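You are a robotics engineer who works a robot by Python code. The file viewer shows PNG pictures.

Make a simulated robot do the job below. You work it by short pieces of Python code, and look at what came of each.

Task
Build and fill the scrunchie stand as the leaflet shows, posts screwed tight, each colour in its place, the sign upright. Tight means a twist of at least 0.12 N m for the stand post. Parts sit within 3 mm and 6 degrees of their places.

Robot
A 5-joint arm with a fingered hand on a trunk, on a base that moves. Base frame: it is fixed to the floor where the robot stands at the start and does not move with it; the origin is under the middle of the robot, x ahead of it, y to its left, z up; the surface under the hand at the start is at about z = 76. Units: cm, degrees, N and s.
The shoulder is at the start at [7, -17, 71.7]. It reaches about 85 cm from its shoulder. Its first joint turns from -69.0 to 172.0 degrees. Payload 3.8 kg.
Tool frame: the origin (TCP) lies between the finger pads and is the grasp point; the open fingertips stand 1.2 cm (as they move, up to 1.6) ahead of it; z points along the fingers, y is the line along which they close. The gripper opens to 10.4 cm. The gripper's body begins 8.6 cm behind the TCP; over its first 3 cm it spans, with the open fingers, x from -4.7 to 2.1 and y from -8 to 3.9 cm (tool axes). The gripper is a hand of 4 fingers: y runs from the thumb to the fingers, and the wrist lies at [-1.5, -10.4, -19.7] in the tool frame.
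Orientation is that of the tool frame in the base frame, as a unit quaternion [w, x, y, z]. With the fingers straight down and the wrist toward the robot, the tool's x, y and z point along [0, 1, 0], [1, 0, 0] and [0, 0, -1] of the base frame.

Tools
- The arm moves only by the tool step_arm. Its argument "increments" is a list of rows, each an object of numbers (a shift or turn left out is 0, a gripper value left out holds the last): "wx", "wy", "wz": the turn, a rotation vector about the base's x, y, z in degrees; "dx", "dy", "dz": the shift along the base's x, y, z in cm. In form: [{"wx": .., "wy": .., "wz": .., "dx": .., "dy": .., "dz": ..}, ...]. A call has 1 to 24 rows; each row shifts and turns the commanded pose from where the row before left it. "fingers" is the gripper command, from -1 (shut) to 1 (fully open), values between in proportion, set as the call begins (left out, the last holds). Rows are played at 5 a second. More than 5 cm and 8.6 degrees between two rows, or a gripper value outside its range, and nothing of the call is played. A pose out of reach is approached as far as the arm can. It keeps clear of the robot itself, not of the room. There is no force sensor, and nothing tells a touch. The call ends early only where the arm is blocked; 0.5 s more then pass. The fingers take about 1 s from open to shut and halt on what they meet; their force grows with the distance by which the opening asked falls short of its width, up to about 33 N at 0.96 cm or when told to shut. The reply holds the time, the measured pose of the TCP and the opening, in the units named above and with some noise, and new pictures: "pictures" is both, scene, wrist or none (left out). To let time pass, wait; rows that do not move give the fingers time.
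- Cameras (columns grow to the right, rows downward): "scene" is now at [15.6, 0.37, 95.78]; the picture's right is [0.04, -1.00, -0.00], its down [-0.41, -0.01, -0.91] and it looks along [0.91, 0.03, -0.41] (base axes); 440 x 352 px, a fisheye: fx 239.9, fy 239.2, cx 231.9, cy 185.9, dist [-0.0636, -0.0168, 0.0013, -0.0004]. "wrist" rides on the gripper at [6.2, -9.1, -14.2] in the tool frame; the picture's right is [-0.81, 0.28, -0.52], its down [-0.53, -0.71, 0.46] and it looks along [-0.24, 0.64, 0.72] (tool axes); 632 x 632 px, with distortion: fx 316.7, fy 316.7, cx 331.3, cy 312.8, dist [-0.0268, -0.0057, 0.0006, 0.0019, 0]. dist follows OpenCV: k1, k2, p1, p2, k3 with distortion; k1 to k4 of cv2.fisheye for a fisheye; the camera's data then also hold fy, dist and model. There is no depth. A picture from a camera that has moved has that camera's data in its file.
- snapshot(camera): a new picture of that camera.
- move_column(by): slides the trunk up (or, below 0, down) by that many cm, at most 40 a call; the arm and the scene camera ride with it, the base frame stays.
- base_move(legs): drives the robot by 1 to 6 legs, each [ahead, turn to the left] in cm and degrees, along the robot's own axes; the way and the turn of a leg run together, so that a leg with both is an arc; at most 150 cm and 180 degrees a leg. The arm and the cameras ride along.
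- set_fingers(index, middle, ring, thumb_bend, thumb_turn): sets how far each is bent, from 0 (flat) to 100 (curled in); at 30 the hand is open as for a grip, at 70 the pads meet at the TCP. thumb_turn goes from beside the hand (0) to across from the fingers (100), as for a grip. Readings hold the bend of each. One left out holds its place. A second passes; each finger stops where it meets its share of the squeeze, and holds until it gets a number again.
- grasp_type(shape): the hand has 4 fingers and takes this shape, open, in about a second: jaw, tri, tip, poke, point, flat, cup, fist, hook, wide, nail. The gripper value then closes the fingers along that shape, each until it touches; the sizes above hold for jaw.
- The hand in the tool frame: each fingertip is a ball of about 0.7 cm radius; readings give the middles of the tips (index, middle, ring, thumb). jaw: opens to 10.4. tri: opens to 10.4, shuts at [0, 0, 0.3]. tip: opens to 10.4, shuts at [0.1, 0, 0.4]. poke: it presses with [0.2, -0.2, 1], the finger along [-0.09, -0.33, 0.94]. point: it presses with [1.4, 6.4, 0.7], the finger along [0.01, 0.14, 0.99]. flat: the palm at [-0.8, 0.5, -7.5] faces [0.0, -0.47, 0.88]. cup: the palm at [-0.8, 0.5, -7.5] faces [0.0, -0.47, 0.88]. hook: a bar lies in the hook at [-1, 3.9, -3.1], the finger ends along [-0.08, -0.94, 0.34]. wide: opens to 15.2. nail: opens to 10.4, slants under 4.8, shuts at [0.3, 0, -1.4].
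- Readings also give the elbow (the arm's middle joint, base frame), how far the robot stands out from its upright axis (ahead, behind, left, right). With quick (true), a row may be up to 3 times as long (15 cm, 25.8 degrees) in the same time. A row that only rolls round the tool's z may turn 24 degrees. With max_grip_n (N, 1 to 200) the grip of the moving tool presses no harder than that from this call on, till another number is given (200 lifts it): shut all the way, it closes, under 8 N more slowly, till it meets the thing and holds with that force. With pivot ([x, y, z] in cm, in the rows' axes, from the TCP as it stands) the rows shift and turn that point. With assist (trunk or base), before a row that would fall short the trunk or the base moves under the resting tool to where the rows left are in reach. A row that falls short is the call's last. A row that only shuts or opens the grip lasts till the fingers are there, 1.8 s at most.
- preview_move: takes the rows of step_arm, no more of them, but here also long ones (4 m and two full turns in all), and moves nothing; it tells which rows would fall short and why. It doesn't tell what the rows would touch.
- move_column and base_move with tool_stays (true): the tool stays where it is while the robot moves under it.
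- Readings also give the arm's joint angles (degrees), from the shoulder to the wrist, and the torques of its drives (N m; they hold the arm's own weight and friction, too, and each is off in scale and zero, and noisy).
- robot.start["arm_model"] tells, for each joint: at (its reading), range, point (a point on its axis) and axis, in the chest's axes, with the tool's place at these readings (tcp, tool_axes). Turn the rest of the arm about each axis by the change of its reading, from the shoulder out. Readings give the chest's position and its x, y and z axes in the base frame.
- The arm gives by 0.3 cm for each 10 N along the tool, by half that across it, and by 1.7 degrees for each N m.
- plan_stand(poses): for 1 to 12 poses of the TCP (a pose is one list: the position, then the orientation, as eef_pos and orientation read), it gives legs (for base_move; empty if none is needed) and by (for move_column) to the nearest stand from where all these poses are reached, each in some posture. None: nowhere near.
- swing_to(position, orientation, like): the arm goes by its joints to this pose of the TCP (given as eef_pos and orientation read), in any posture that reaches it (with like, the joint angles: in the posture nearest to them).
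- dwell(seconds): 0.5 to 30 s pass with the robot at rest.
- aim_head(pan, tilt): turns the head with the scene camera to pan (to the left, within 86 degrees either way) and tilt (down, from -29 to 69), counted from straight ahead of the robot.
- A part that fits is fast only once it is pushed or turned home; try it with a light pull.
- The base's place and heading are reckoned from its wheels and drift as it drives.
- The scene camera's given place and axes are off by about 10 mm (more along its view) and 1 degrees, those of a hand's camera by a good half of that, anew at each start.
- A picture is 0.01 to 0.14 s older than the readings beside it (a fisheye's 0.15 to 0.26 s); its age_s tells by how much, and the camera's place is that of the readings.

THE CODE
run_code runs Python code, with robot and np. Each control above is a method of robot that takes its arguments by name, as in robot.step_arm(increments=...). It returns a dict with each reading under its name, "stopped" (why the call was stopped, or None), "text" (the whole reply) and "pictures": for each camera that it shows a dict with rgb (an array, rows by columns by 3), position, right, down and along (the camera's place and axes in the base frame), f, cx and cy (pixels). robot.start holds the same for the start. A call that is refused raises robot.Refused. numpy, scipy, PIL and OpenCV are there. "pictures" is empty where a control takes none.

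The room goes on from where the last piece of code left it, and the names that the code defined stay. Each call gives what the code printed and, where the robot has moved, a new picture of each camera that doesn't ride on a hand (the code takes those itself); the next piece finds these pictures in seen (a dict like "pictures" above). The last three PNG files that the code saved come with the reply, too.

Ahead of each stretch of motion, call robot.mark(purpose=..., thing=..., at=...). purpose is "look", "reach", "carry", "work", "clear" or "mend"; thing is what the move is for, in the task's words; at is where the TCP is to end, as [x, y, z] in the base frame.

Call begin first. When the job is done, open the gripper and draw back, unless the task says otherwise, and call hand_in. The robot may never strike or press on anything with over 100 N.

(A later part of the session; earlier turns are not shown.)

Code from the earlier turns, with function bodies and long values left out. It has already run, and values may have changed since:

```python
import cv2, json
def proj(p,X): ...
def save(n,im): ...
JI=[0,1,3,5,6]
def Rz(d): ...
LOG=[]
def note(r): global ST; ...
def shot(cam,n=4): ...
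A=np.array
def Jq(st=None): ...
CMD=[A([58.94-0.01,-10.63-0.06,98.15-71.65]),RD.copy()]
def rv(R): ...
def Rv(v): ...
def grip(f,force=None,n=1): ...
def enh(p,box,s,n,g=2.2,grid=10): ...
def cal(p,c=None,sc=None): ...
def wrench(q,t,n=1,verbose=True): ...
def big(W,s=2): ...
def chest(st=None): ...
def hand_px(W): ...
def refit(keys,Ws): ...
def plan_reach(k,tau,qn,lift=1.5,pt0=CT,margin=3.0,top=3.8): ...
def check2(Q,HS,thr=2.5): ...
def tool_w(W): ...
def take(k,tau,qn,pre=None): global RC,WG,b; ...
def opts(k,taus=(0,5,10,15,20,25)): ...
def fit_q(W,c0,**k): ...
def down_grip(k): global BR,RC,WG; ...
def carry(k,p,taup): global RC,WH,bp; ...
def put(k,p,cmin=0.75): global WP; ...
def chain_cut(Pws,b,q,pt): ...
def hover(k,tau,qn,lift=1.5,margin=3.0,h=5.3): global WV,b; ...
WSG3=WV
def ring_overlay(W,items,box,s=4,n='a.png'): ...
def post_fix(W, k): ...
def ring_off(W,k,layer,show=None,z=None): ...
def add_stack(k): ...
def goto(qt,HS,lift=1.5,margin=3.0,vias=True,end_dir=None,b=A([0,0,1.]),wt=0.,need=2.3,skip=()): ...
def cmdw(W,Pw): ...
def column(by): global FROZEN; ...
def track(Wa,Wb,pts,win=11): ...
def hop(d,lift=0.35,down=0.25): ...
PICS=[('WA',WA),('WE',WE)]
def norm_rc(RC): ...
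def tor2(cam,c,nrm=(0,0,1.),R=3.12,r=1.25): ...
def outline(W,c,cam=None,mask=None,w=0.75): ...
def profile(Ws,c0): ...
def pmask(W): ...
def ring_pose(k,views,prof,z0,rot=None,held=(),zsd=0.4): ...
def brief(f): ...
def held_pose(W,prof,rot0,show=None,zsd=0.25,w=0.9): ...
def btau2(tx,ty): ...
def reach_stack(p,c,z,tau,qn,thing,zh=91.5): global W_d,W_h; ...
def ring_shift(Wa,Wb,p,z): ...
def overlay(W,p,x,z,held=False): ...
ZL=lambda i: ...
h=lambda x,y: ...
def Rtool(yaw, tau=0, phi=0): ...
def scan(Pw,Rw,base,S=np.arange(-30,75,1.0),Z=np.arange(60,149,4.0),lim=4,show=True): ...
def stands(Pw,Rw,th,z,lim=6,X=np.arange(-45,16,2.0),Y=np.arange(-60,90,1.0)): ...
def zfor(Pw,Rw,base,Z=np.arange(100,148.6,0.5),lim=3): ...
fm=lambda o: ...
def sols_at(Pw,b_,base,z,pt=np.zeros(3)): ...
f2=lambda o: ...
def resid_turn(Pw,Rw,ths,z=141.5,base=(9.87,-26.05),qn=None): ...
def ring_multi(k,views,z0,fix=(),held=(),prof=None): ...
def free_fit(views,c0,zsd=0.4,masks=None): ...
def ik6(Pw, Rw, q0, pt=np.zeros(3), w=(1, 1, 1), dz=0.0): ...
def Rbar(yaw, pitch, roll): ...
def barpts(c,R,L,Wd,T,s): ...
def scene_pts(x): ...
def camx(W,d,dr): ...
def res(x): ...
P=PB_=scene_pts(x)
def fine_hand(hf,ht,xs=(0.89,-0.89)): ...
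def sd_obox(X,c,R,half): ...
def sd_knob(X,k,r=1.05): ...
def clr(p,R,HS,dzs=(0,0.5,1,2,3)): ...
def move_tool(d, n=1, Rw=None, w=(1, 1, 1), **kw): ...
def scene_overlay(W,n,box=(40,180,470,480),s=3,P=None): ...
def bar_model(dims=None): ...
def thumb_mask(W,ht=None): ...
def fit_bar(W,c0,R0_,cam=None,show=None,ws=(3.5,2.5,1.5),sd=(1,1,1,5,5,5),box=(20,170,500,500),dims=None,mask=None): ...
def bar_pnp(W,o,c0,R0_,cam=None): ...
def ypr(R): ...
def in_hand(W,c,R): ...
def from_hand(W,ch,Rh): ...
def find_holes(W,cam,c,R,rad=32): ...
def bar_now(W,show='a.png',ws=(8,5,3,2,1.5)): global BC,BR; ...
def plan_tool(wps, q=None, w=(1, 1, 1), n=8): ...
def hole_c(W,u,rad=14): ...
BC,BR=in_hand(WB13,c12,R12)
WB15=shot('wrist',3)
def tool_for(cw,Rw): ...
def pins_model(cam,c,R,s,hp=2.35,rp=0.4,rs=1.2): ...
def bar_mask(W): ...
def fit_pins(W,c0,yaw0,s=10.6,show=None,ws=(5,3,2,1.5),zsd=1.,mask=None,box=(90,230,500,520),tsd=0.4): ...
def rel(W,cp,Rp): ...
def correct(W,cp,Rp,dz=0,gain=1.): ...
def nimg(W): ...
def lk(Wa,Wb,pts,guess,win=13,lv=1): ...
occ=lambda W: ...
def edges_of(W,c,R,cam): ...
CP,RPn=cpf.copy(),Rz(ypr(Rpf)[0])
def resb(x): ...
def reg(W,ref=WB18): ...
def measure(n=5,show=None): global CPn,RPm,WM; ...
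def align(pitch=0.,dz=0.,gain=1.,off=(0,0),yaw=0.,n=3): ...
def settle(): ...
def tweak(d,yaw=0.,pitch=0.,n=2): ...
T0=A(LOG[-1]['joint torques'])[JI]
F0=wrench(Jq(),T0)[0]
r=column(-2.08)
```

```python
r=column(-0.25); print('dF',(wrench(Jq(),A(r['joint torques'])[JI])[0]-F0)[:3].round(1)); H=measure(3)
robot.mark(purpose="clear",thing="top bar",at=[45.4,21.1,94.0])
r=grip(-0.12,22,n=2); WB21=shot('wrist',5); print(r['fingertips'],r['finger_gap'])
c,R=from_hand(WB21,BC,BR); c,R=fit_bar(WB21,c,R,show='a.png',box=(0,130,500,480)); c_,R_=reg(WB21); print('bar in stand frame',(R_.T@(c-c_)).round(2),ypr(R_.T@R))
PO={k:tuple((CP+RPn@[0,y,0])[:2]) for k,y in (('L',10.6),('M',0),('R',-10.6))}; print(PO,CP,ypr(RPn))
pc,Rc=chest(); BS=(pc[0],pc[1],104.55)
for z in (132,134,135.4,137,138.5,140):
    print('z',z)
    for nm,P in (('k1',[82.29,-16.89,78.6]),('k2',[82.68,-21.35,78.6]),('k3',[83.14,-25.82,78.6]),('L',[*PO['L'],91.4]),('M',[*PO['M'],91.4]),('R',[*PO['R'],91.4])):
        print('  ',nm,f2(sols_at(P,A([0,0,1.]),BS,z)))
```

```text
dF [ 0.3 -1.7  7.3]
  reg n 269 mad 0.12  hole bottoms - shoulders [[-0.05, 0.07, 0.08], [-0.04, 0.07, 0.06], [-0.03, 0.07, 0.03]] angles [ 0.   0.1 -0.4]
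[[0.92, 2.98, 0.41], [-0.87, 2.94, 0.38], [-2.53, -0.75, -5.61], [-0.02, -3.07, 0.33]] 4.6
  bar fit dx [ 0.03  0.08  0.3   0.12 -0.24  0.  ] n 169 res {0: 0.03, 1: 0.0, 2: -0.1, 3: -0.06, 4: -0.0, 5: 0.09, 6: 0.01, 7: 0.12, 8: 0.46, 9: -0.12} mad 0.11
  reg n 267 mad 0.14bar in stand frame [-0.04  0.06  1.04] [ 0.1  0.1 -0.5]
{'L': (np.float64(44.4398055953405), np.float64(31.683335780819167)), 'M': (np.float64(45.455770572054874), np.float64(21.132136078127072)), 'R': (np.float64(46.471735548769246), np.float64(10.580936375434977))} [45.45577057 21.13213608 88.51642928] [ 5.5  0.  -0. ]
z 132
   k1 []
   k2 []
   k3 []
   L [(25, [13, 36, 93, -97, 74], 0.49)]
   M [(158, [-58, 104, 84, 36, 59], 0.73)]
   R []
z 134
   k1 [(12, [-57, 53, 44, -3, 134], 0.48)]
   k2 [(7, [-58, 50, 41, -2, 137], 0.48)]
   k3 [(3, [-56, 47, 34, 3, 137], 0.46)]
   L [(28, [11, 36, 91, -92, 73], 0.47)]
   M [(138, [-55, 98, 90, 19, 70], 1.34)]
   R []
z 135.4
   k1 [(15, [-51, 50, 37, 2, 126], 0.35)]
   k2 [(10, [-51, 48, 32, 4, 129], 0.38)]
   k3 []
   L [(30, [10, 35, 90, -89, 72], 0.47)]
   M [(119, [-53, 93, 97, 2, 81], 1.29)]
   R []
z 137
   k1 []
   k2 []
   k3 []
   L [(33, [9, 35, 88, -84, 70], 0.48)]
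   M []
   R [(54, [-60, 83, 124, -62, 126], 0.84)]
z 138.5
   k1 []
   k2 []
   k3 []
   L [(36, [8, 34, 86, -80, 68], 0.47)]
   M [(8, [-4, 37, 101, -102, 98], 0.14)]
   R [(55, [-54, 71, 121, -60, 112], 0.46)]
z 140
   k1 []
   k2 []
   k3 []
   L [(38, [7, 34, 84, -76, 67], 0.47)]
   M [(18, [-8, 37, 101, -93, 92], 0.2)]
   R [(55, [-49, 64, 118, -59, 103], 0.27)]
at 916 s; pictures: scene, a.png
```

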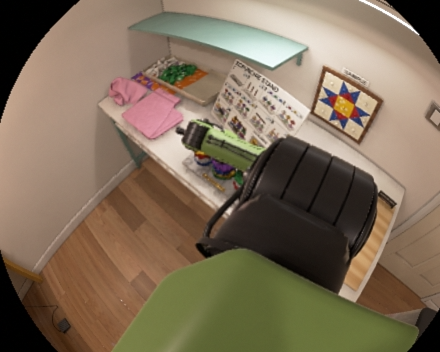

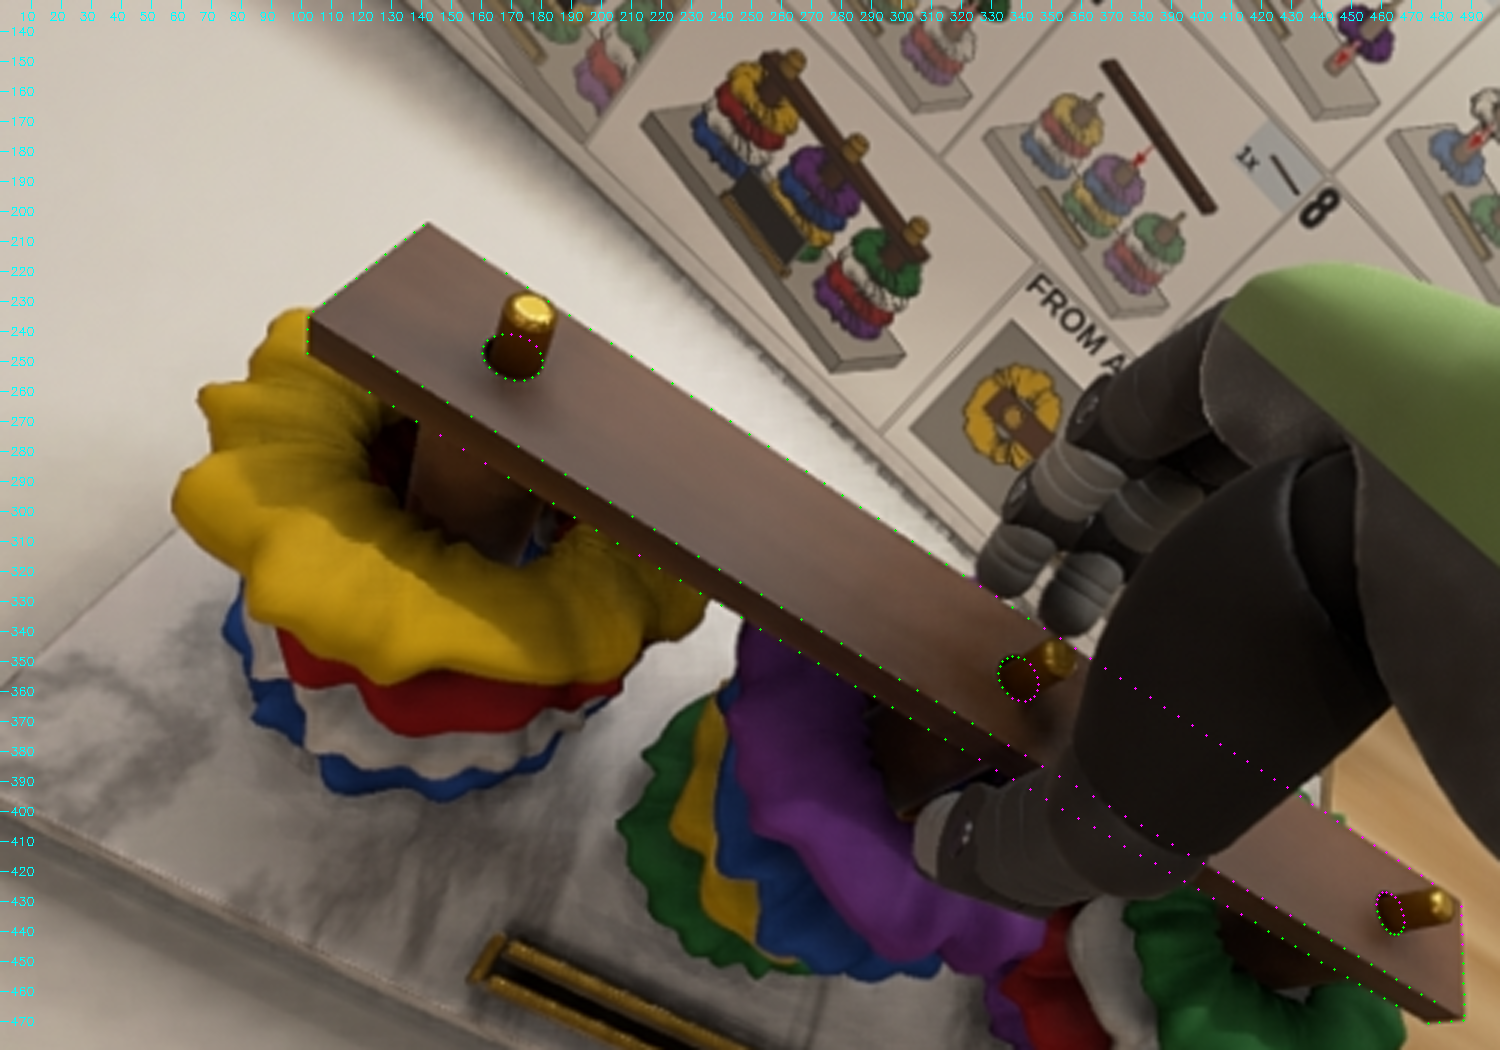

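```python
import inspect, time
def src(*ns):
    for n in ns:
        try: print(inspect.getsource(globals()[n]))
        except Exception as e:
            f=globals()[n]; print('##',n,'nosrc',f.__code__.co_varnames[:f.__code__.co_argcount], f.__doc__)
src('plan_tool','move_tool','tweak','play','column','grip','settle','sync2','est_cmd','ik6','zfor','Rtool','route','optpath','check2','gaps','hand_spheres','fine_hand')
```

```text
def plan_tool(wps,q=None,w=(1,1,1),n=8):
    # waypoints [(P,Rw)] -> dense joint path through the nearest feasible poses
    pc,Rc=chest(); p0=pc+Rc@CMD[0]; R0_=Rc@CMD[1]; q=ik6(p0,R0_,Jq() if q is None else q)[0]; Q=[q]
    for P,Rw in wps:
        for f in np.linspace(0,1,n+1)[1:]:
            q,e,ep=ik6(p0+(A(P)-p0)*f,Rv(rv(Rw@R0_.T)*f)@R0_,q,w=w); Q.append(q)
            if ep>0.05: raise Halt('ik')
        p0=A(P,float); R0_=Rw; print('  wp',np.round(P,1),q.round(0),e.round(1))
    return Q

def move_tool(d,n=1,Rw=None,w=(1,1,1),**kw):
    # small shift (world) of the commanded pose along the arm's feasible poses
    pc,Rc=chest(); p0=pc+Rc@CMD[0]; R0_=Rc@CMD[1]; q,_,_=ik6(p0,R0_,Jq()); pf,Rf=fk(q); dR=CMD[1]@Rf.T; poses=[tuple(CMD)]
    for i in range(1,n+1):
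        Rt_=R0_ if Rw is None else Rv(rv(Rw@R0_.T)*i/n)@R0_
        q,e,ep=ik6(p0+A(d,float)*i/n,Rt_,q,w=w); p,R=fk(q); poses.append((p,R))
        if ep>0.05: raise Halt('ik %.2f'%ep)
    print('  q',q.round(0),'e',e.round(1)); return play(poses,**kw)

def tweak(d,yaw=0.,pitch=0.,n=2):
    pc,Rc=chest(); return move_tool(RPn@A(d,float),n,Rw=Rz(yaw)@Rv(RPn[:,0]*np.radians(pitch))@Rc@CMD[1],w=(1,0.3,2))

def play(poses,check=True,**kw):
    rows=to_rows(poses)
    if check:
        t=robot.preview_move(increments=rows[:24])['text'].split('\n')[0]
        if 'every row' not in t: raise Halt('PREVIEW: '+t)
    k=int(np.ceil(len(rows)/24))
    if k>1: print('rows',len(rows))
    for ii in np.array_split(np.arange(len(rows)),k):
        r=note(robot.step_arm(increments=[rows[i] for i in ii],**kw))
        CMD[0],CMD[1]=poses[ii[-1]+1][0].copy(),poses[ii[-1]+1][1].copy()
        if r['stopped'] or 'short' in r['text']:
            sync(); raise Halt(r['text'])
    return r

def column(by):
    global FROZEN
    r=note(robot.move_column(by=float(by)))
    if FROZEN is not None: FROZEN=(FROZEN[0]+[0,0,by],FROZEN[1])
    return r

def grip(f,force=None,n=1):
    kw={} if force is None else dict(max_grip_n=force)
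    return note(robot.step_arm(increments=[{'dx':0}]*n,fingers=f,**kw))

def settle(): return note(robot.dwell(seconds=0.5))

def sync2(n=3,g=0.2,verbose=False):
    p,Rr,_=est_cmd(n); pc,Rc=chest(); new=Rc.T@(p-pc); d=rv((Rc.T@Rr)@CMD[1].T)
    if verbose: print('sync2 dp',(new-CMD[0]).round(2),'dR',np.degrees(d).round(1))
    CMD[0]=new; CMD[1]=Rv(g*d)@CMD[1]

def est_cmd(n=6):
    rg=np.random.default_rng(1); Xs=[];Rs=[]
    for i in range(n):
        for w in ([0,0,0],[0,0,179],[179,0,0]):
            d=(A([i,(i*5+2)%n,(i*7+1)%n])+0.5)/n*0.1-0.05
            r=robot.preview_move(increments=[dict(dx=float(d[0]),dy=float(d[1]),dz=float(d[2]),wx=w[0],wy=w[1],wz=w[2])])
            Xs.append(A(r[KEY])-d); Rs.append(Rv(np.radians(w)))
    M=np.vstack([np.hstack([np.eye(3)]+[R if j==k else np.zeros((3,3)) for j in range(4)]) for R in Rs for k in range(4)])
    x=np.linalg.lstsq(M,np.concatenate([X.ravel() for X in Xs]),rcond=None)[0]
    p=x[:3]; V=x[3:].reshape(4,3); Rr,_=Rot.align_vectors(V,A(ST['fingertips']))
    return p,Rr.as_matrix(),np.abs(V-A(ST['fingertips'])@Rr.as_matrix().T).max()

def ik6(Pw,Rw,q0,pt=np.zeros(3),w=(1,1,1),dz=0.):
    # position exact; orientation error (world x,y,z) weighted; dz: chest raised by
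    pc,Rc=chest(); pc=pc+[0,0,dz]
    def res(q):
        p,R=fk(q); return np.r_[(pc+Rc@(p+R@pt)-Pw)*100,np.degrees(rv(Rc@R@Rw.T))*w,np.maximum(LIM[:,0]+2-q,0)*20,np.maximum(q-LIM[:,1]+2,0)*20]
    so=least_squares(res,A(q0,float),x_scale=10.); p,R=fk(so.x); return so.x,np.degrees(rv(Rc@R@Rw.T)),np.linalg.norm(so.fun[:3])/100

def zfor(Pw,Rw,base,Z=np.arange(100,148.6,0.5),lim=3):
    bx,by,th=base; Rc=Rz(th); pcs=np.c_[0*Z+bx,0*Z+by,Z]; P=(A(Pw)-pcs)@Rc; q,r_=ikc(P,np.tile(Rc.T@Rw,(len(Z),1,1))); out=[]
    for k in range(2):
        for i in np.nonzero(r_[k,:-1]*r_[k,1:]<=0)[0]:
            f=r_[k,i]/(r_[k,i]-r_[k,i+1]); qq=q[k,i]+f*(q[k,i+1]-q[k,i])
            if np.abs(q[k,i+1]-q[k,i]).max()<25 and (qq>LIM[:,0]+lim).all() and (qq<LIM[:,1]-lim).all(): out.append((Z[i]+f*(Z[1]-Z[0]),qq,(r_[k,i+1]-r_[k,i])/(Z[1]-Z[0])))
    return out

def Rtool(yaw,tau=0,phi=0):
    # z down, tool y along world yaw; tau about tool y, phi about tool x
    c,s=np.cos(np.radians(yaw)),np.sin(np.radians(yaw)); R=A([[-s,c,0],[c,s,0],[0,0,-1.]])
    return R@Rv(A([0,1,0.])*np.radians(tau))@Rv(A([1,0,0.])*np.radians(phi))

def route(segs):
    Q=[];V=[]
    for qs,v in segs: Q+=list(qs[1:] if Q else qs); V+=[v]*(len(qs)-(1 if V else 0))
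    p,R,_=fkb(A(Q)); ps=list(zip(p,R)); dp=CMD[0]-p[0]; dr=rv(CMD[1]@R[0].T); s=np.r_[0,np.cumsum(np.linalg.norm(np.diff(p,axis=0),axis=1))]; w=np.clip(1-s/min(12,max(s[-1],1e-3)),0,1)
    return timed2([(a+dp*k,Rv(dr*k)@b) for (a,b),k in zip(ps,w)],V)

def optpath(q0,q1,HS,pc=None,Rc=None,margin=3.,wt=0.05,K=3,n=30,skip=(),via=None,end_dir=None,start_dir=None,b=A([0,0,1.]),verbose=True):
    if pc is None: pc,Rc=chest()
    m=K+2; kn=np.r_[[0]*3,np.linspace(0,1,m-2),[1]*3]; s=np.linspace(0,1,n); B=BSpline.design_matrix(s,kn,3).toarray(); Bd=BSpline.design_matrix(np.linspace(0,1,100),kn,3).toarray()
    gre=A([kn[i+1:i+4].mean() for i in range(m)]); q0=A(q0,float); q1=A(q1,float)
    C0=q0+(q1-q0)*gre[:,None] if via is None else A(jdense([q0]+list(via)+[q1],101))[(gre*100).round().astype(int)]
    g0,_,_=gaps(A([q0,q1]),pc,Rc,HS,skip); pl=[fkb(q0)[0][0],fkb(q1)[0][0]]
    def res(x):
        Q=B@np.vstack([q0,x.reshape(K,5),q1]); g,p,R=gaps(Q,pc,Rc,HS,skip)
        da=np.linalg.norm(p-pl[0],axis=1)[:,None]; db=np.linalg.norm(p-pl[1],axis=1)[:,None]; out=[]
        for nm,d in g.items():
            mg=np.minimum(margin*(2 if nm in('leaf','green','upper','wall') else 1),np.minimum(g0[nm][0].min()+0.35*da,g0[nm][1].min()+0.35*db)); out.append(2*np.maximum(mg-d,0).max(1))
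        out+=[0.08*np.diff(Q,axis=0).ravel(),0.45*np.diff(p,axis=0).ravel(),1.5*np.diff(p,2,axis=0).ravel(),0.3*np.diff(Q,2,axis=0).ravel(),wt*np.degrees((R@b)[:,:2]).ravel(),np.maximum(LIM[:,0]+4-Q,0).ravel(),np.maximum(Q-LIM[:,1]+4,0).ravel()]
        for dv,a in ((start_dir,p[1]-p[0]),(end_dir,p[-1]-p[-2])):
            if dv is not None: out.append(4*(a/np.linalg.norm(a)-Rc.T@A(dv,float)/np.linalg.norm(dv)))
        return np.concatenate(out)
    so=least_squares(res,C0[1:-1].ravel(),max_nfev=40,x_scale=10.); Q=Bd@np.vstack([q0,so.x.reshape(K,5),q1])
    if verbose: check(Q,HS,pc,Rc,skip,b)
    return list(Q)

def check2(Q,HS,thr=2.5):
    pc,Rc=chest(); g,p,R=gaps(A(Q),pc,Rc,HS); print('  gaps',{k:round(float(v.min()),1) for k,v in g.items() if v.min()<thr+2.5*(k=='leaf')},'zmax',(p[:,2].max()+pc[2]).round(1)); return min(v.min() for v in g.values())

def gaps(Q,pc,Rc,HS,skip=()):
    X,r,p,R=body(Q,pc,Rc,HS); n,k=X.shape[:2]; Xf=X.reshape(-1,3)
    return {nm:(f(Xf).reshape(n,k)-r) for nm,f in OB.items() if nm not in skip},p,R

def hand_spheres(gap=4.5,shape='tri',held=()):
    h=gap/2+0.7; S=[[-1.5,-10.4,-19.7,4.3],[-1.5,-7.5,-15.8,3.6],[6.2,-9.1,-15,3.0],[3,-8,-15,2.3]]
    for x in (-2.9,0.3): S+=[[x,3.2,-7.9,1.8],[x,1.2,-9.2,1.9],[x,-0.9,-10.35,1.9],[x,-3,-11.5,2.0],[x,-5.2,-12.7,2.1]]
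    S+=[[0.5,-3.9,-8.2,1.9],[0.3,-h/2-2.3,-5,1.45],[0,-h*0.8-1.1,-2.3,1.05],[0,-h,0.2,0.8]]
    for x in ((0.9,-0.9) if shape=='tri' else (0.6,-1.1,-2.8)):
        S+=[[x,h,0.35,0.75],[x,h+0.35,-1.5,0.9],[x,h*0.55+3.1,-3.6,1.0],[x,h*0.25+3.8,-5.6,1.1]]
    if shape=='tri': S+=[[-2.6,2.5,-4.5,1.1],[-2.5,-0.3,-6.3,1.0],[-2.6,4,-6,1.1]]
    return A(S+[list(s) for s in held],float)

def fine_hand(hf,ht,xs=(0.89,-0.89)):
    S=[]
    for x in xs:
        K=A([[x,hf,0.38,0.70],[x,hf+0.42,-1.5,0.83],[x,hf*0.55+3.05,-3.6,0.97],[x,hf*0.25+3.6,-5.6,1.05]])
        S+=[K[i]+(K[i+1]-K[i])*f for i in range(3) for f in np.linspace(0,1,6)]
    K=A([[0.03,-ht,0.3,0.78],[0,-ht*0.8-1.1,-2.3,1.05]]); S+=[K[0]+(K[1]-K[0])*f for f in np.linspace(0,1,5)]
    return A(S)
at 916 s; pictures: none, as the robot has not moved
```

```python
for i,p in enumerate(PICS):
    print(i,p[0] if isinstance(p[0],str) else type(p[0]), [type(x).__name__ for x in p], end=' ')
    for x in p:
        if isinstance(x,dict) and 'position' in x: print(x['model'],np.round(x['position'],0),np.round(x['along'],2),end='')
    print()
for n in ['WSG1','WSG2','WSG3']+['WB%d'%i for i in range(1,22)]:
    if n in globals():
        W=globals()[n]; print(n,np.round(W['position'],1),np.round(W['along'],2),W['st']['robot x, y, heading'])
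print({k:np.round(v,2) for k,v in PB_.items()})
```

```text
0 WA ['str', 'dict'] radial [ 37.  27. 108.] [ 0.45  0.46 -0.76]
1 WE ['str', 'dict'] radial [37. 26. 98.] [ 0.44  0.47 -0.76]
2 R1board ['str', 'dict'] radial [48. -9. 99.] [ 0.58  0.31 -0.75]
3 R1hover ['str', 'dict'] radial [ 36.  27. 110.] [ 0.46  0.45 -0.76]
4 R1held ['str', 'dict'] radial [ 36.  26. 100.] [ 0.45  0.46 -0.77]
5 R1put ['str', 'dict'] radial [ 37.  26. 100.] [ 0.45  0.46 -0.76]
6 Ymh ['str', 'dict'] radial [ 37.  16. 107.] [ 0.49  0.42 -0.76]
7 Ymd ['str', 'dict'] radial [38. 16. 98.] [ 0.47  0.44 -0.76]
8 Ymg ['str', 'dict'] radial [38. 16. 98.] [ 0.47  0.44 -0.76]
9 Ymg2 ['str', 'dict'] radial [38. 16. 98.] [ 0.48  0.44 -0.76]
10 Ymr ['str', 'dict'] radial [38. 16. 98.] [ 0.48  0.44 -0.76]
11 Ymu ['str', 'dict'] radial [ 37.  16. 107.] [ 0.5   0.42 -0.76]
12 B2board ['str', 'dict'] radial [ 56. -45.  99.] [ 0.27  0.59 -0.76]
13 B2hover ['str', 'dict'] radial [ 37.  17. 110.] [ 0.51  0.4  -0.76]
14 B2held ['str', 'dict'] radial [ 39.  17. 101.] [ 0.45  0.37 -0.82]
15 B2put ['str', 'dict'] radial [ 39.  17. 101.] [ 0.45  0.37 -0.82]
16 W2board ['str', 'dict'] radial [ 56. -45.  99.] [ 0.27  0.59 -0.76]
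17 W2board ['str', 'dict'] radial [ 47. -47.  98.] [ 0.18  0.62 -0.77]
18 W2hover ['str', 'dict'] radial [ 38.   7. 110.] [ 0.53  0.37 -0.76]
19 W2held ['str', 'dict'] radial [ 38.   6. 100.] [ 0.49  0.41 -0.76]
20 W2put ['str', 'dict'] radial [ 38.   6. 100.] [ 0.49  0.41 -0.77]
21 Rlh ['str', 'dict'] radial [ 36.  27. 107.] [ 0.46  0.46 -0.76]
22 Rld ['str', 'dict'] radial [36. 26. 99.] [ 0.45  0.47 -0.76]
23 Rlg ['str', 'dict'] radial [ 36.  26. 100.] [ 0.45  0.47 -0.76]
24 Rlg2 ['str', 'dict'] radial [ 36.  26. 100.] [ 0.45  0.46 -0.76]
25 Rlr ['str', 'dict'] radial [ 36.  26. 100.] [ 0.45  0.46 -0.76]
26 Rlr2 ['str', 'dict'] radial [ 36.  26. 100.] [ 0.45  0.46 -0.76]
27 P2board ['str', 'dict'] radial [ 43. -25.  98.] [ 0.27  0.59 -0.76]
28 P2hover ['str', 'dict'] radial [ 37.  17. 110.] [ 0.51  0.4  -0.76]
29 P2held ['str', 'dict'] radial [ 37.  17. 102.] [ 0.5   0.42 -0.76]
30 P2put ['str', 'dict'] radial [ 37.  17. 102.] [ 0.49  0.42 -0.76]
31 Y2board ['str', 'dict'] radial [ 45. -37.  98.] [ 0.16  0.63 -0.76]
32 Y2hover ['str', 'dict'] radial [ 36.  26. 110.] [ 0.47  0.45 -0.76]
33 Y2held ['str', 'dict'] radial [ 36.  26. 102.] [ 0.46  0.46 -0.76]
34 Y2put ['str', 'dict'] radial [ 36.  26. 102.] [ 0.46  0.46 -0.76]
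35 G1board ['str', 'dict'] radial [59. -2. 99.] [ 0.64 -0.08 -0.76]
36 G1hover ['str', 'dict'] radial [ 37.   7. 110.] [ 0.56  0.33 -0.76]
37 G1held ['str', 'dict'] radial [ 38.   7. 102.] [ 0.53  0.38 -0.76]
38 G1put ['str', 'dict'] radial [ 38.   7. 102.] [ 0.53  0.38 -0.76]
39 Gup ['str', 'dict'] radial [ 37.   8. 110.] [ 0.56  0.33 -0.76]
WSG1 [ 65.5 -28.8  98.8] [ 0.48 -0.44 -0.76] [9.94, -26.07, 79.6]
WSG2 [ 66.4 -28.3  93.4] [ 0.43 -0.49 -0.76] [9.94, -26.07, 79.6]
WSG3 [ 61.3 -30.4  98.8] [ 0.52  0.4  -0.76] [9.94, -26.07, 79.6]
WB1 [ 70.2 -21.2  97.4] [ 0.67 -0.26 -0.7 ] [9.85, -26.11, 104.3]
WB2 [ 70.7 -22.3  97.4] [ 0.66 -0.26 -0.7 ] [9.85, -26.11, 104.3]
WB3 [ 70.6 -22.1  92.5] [ 0.66 -0.26 -0.7 ] [9.85, -26.11, 104.3]
WB4 [ 70.6 -22.2  92.5] [ 0.66 -0.26 -0.7 ] [9.85, -26.11, 104.3]
WB5 [ 70.2 -22.   93.4] [ 0.65 -0.27 -0.7 ] [9.85, -26.11, 104.3]
WB6 [ 70.4 -22.   97.4] [ 0.65 -0.27 -0.71] [9.85, -26.11, 104.3]
WB7 [ 70.4 -22.   97.4] [ 0.65 -0.27 -0.71] [9.85, -26.11, 104.3]
WB8 [ 67.7 -22.   92.6] [ 0.65 -0.28 -0.71] [9.85, -26.11, 104.3]
WB9 [ 67.6 -22.2  92.6] [ 0.65 -0.27 -0.71] [9.85, -26.11, 104.3]
WB10 [ 67.6 -22.   96.1] [ 0.64 -0.27 -0.71] [9.85, -26.11, 104.3]
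WB11 [ 68.3 -17.5  98. ] [ 0.63 -0.21 -0.75] [9.85, -26.11, 104.3]
WB12 [ 68.1 -17.7  93.3] [ 0.64 -0.2  -0.74] [9.85, -26.11, 104.3]
WB13 [ 67.7 -14.3  92.8] [ 0.66 -0.2  -0.73] [9.85, -26.11, 104.3]
WB14 [ 67.7 -14.2  92.8] [ 0.66 -0.2  -0.73] [9.85, -26.11, 104.3]
WB15 [ 67.8 -14.2  95.9] [ 0.66 -0.2  -0.73] [9.85, -26.11, 104.3]
WB16 [ 35.8  26.4 112.1] [ 0.67 -0.17 -0.73] [9.85, -26.11, 104.3]
WB17 [ 35.5  26.  107.1] [ 0.66 -0.17 -0.73] [9.85, -26.11, 104.3]
WB18 [ 35.6  26.1 107.1] [ 0.66 -0.17 -0.73] [9.85, -26.11, 104.3]
WB19 [ 35.6  26.  106. ] [ 0.67 -0.17 -0.72] [9.85, -26.12, 104.3]
WB20 [ 35.6  25.8 106.4] [ 0.67 -0.17 -0.72] [9.85, -26.11, 104.4]
WB21 [ 35.8  26.7 103.1] [ 0.66 -0.2  -0.72] [9.85, -26.11, 104.3]
{'h1': array([ 79.11, -15.06,  78.08]), 'h2': array([ 80.05, -25.6 ,  78.79]), 'h3': array([ 80.99, -36.15,  79.49]), 'lbt': array([ 80.29, -12.45,  77.82]), 'lft': array([ 77.49, -12.68,  78.01]), 'lfb': array([ 77.44, -12.75,  77.07]), 'rbt': array([ 82.61, -38.52,  79.56]), 'rft': array([ 79.81, -38.76,  79.75]), 'rfb': array([ 79.75, -38.83,  78.82]), 'k1': array([ 82.29, -16.89,  78.56]), 'k2': array([ 82.68, -21.35,  78.56]), 'k3': array([ 83.14, -25.82,  78.56]), 'slb': array([ 83.87, -29.97,  81.82]), 'srb': array([ 84.9 , -39.93,  81.82]), 'srf': array([ 84.57, -39.97,  81.82]), 'sbl': array([ 83.55, -30.  ,  76.81]), 'rl': array([ 76.04, -26.17,  77.57]), 'rr': array([ 76.15, -27.15,  77.57]), 'rlb': array([ 76.04, -26.17,  76.75])}
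at 916 s; pictures: none, as the robot has not moved
```

```python
save('a.png',big(WB15)); save('b.png',big(WSG3))
WK0=shot('wrist',6); save('c.png',big(WK0))
print({k:v for k,v in ST.items() if k not in('pictures','text')})
```

```text
{'stopped': None, 't': 915.6, 'eef_pos': [45.26, 21.1, 89.06], 'orientation': [0.006, 0.676, 0.737, -0.008], 'finger_gap': 4.6, 'shape': 'tri', 'bend': [53.0, 52.0, 95.0, 53.0, 100.0], 'fingertips': [[0.92, 2.98, 0.41], [-0.87, 2.94, 0.38], [-2.53, -0.75, -5.61], [-0.02, -3.07, 0.33]], 'joint angles': [-2.1, 36.3, 0.0, 100.7, 0.0, -105.8, 98.2], 'joint torques': [6.25, 9.27, -1.06, 5.5, -0.08, -0.17, 0.19], 'elbow': [43.53, -8.22, 107.89], "joints allow a turn about the tool's z of": [10.0, 0.0], 'trunk travel left (down, up)': [-80.6, 13.4], 'robot x, y, heading': [9.85, -26.11, 104.3], 'stands out': [46.9, 27.2, 30.9, 52.6], 'chest position': [9.92, -26.05, 135.51], 'chest axes': [[-0.2512, 0.9679, 0.0], [-0.9679, -0.2512, 0.0002], [0.0002, 0.0, 1.0]], 'head pan, tilt': [-58.0, 60.1]}
at 916 s; pictures: a.png, b.png, c.png
```

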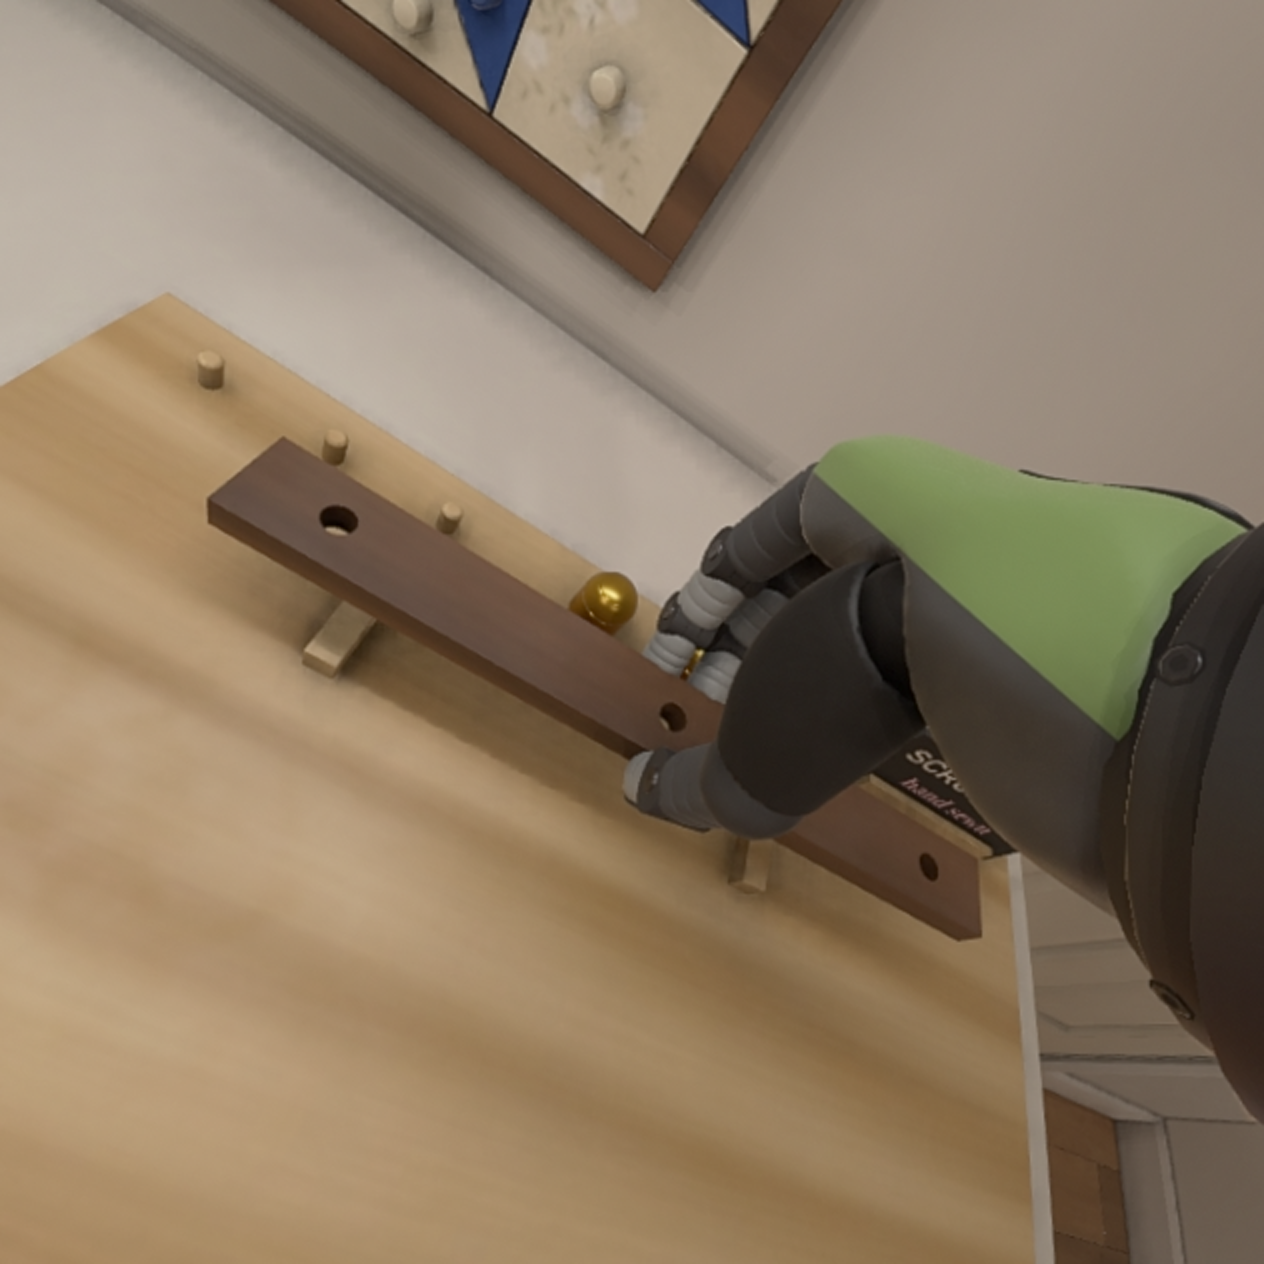

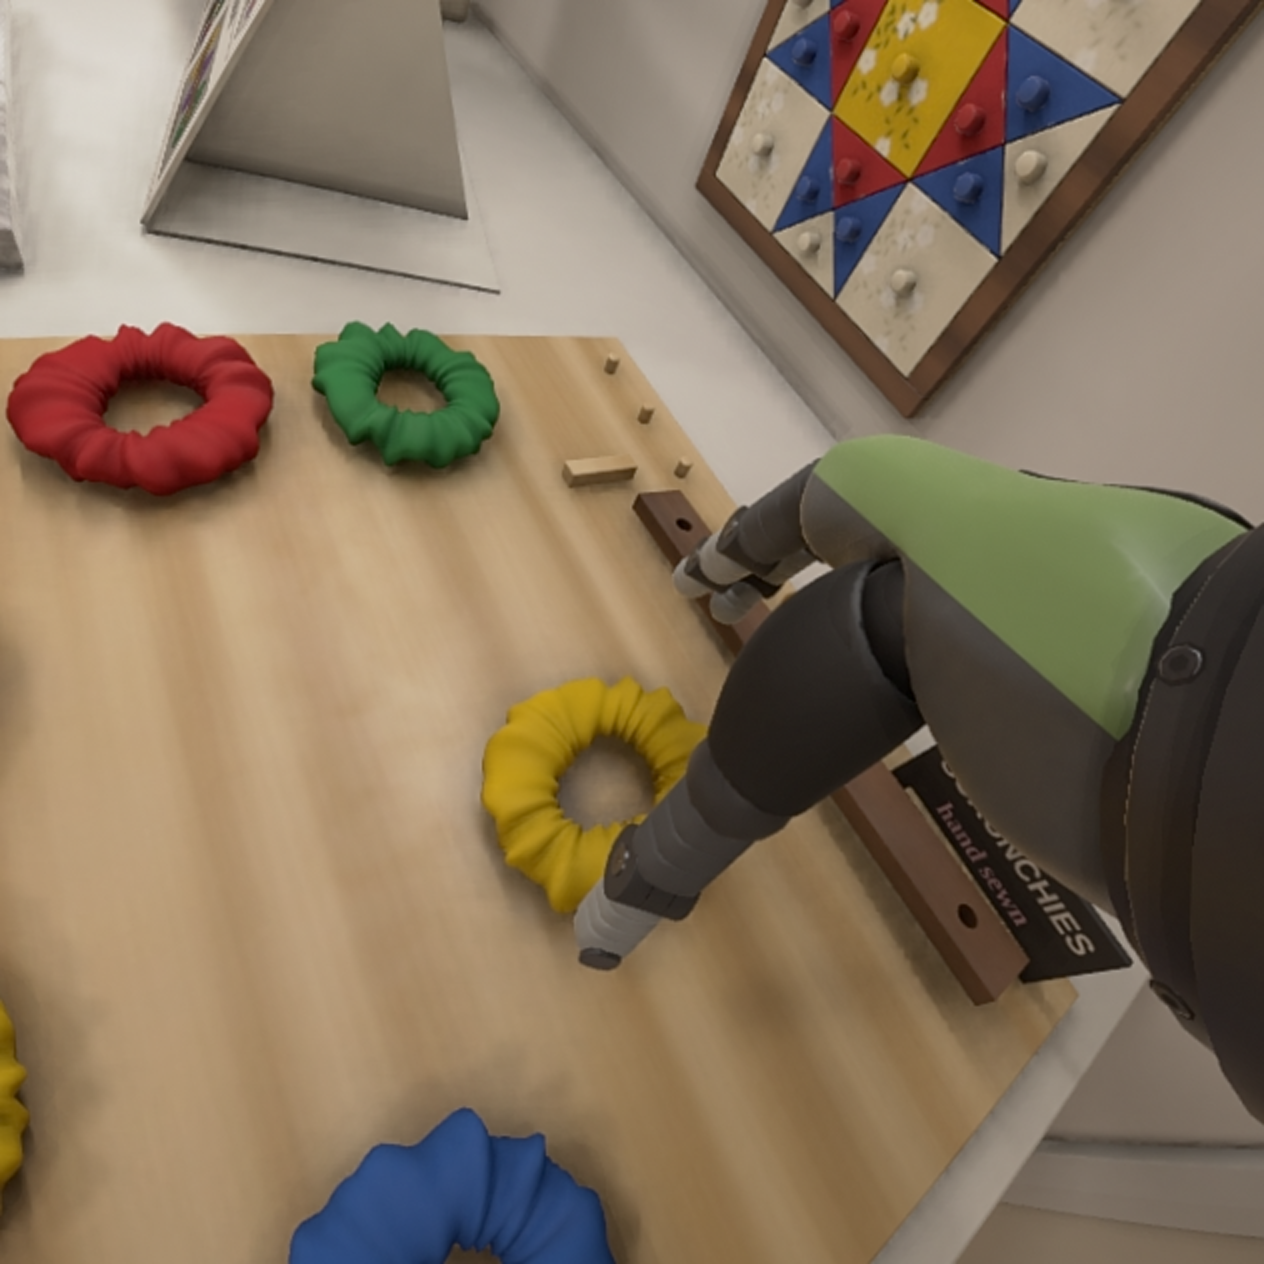

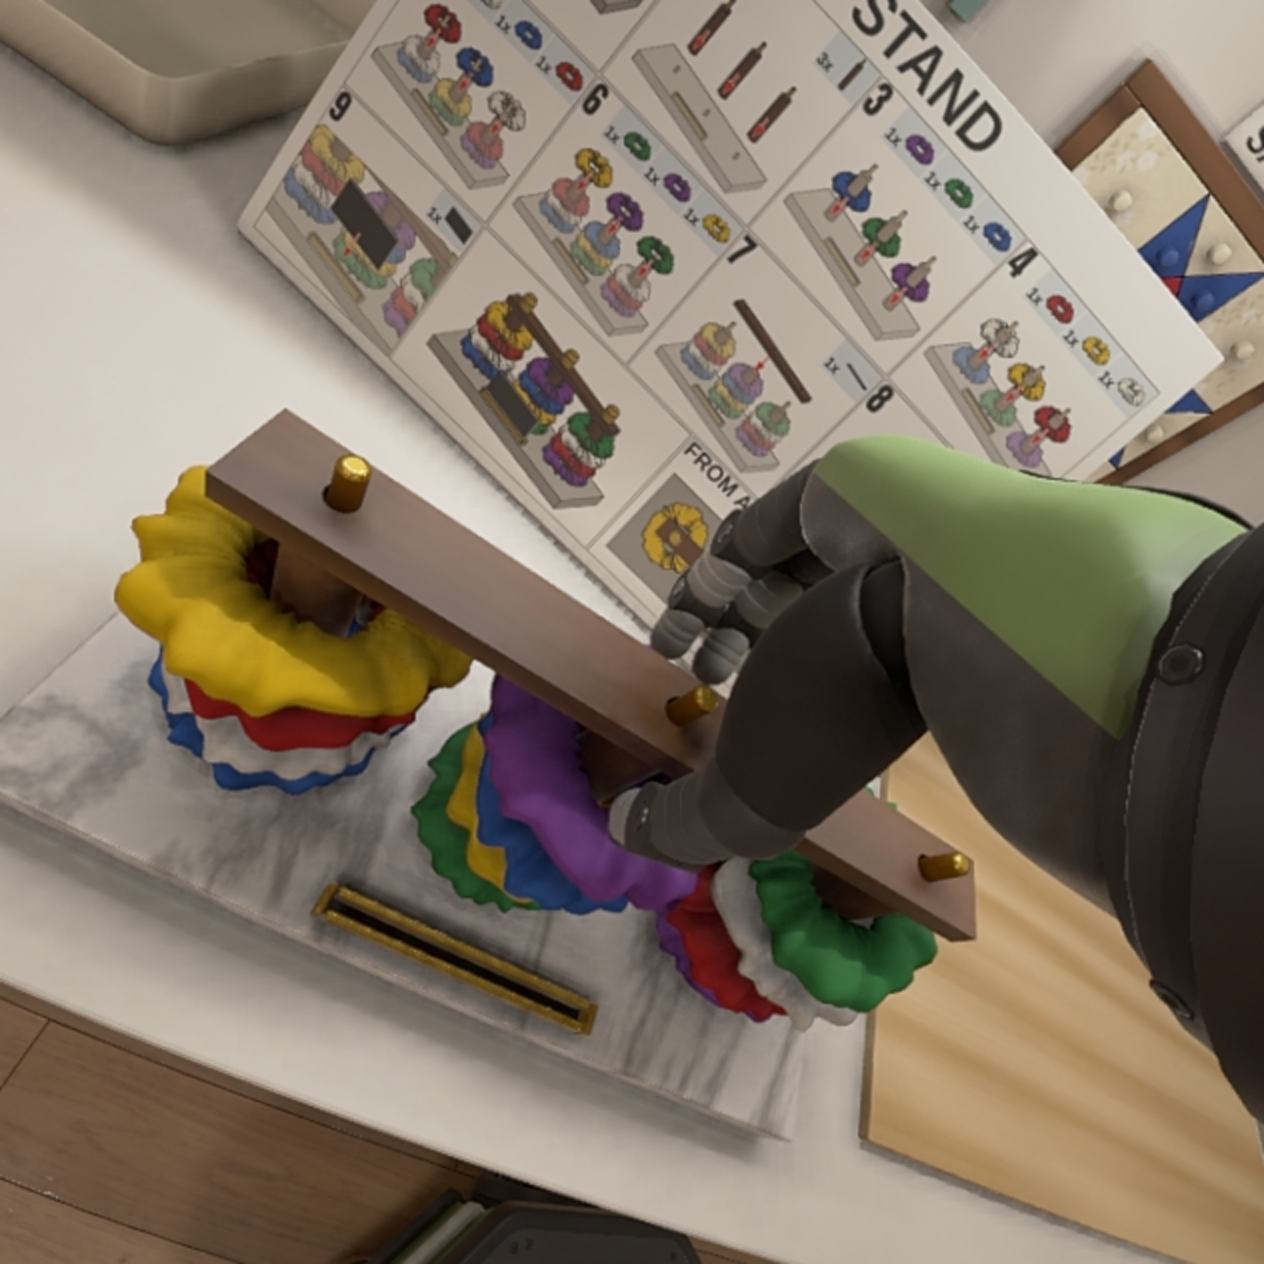

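```python
tiles=[]
for n in ['WB1','WB3','WB8','WB11','WB12','WB13','WB15','WSG1','WSG2']:
    W=globals()[n]; c=cal(W)
    for k in ('k1','k2','k3'):
        u=proj(c,PB_[k]-[0,0,0.5])[0]
        if thumb_mask(W)[int(np.clip(u[1],0,631)),int(np.clip(u[0],0,631))]==0 and 40<u[0]<400 and 40<u[1]<590:
            x0,y0=int(u[0])-32,int(u[1])-32
            im=(255*(W['rgbf'][y0:y0+64,x0:x0+64]/255)**0.7).astype(np.uint8); im=cv2.resize(im,None,fx=6,fy=6,interpolation=cv2.INTER_CUBIC).copy(); cv2.putText(im,n+k,(5,15),0,0.5,(0,255,255),1); tiles.append(im)
print(len(tiles))
while len(tiles)%3: tiles.append(0*tiles[0])
save('a.png',np.vstack([np.hstack(tiles[i:i+3]) for i in range(0,min(len(tiles),12),3)]))
enh(WK0,(140,210,220,290),10,'b.png',g=1.4)
```

```text
18
at 916 s; pictures: a.png, b.png
```

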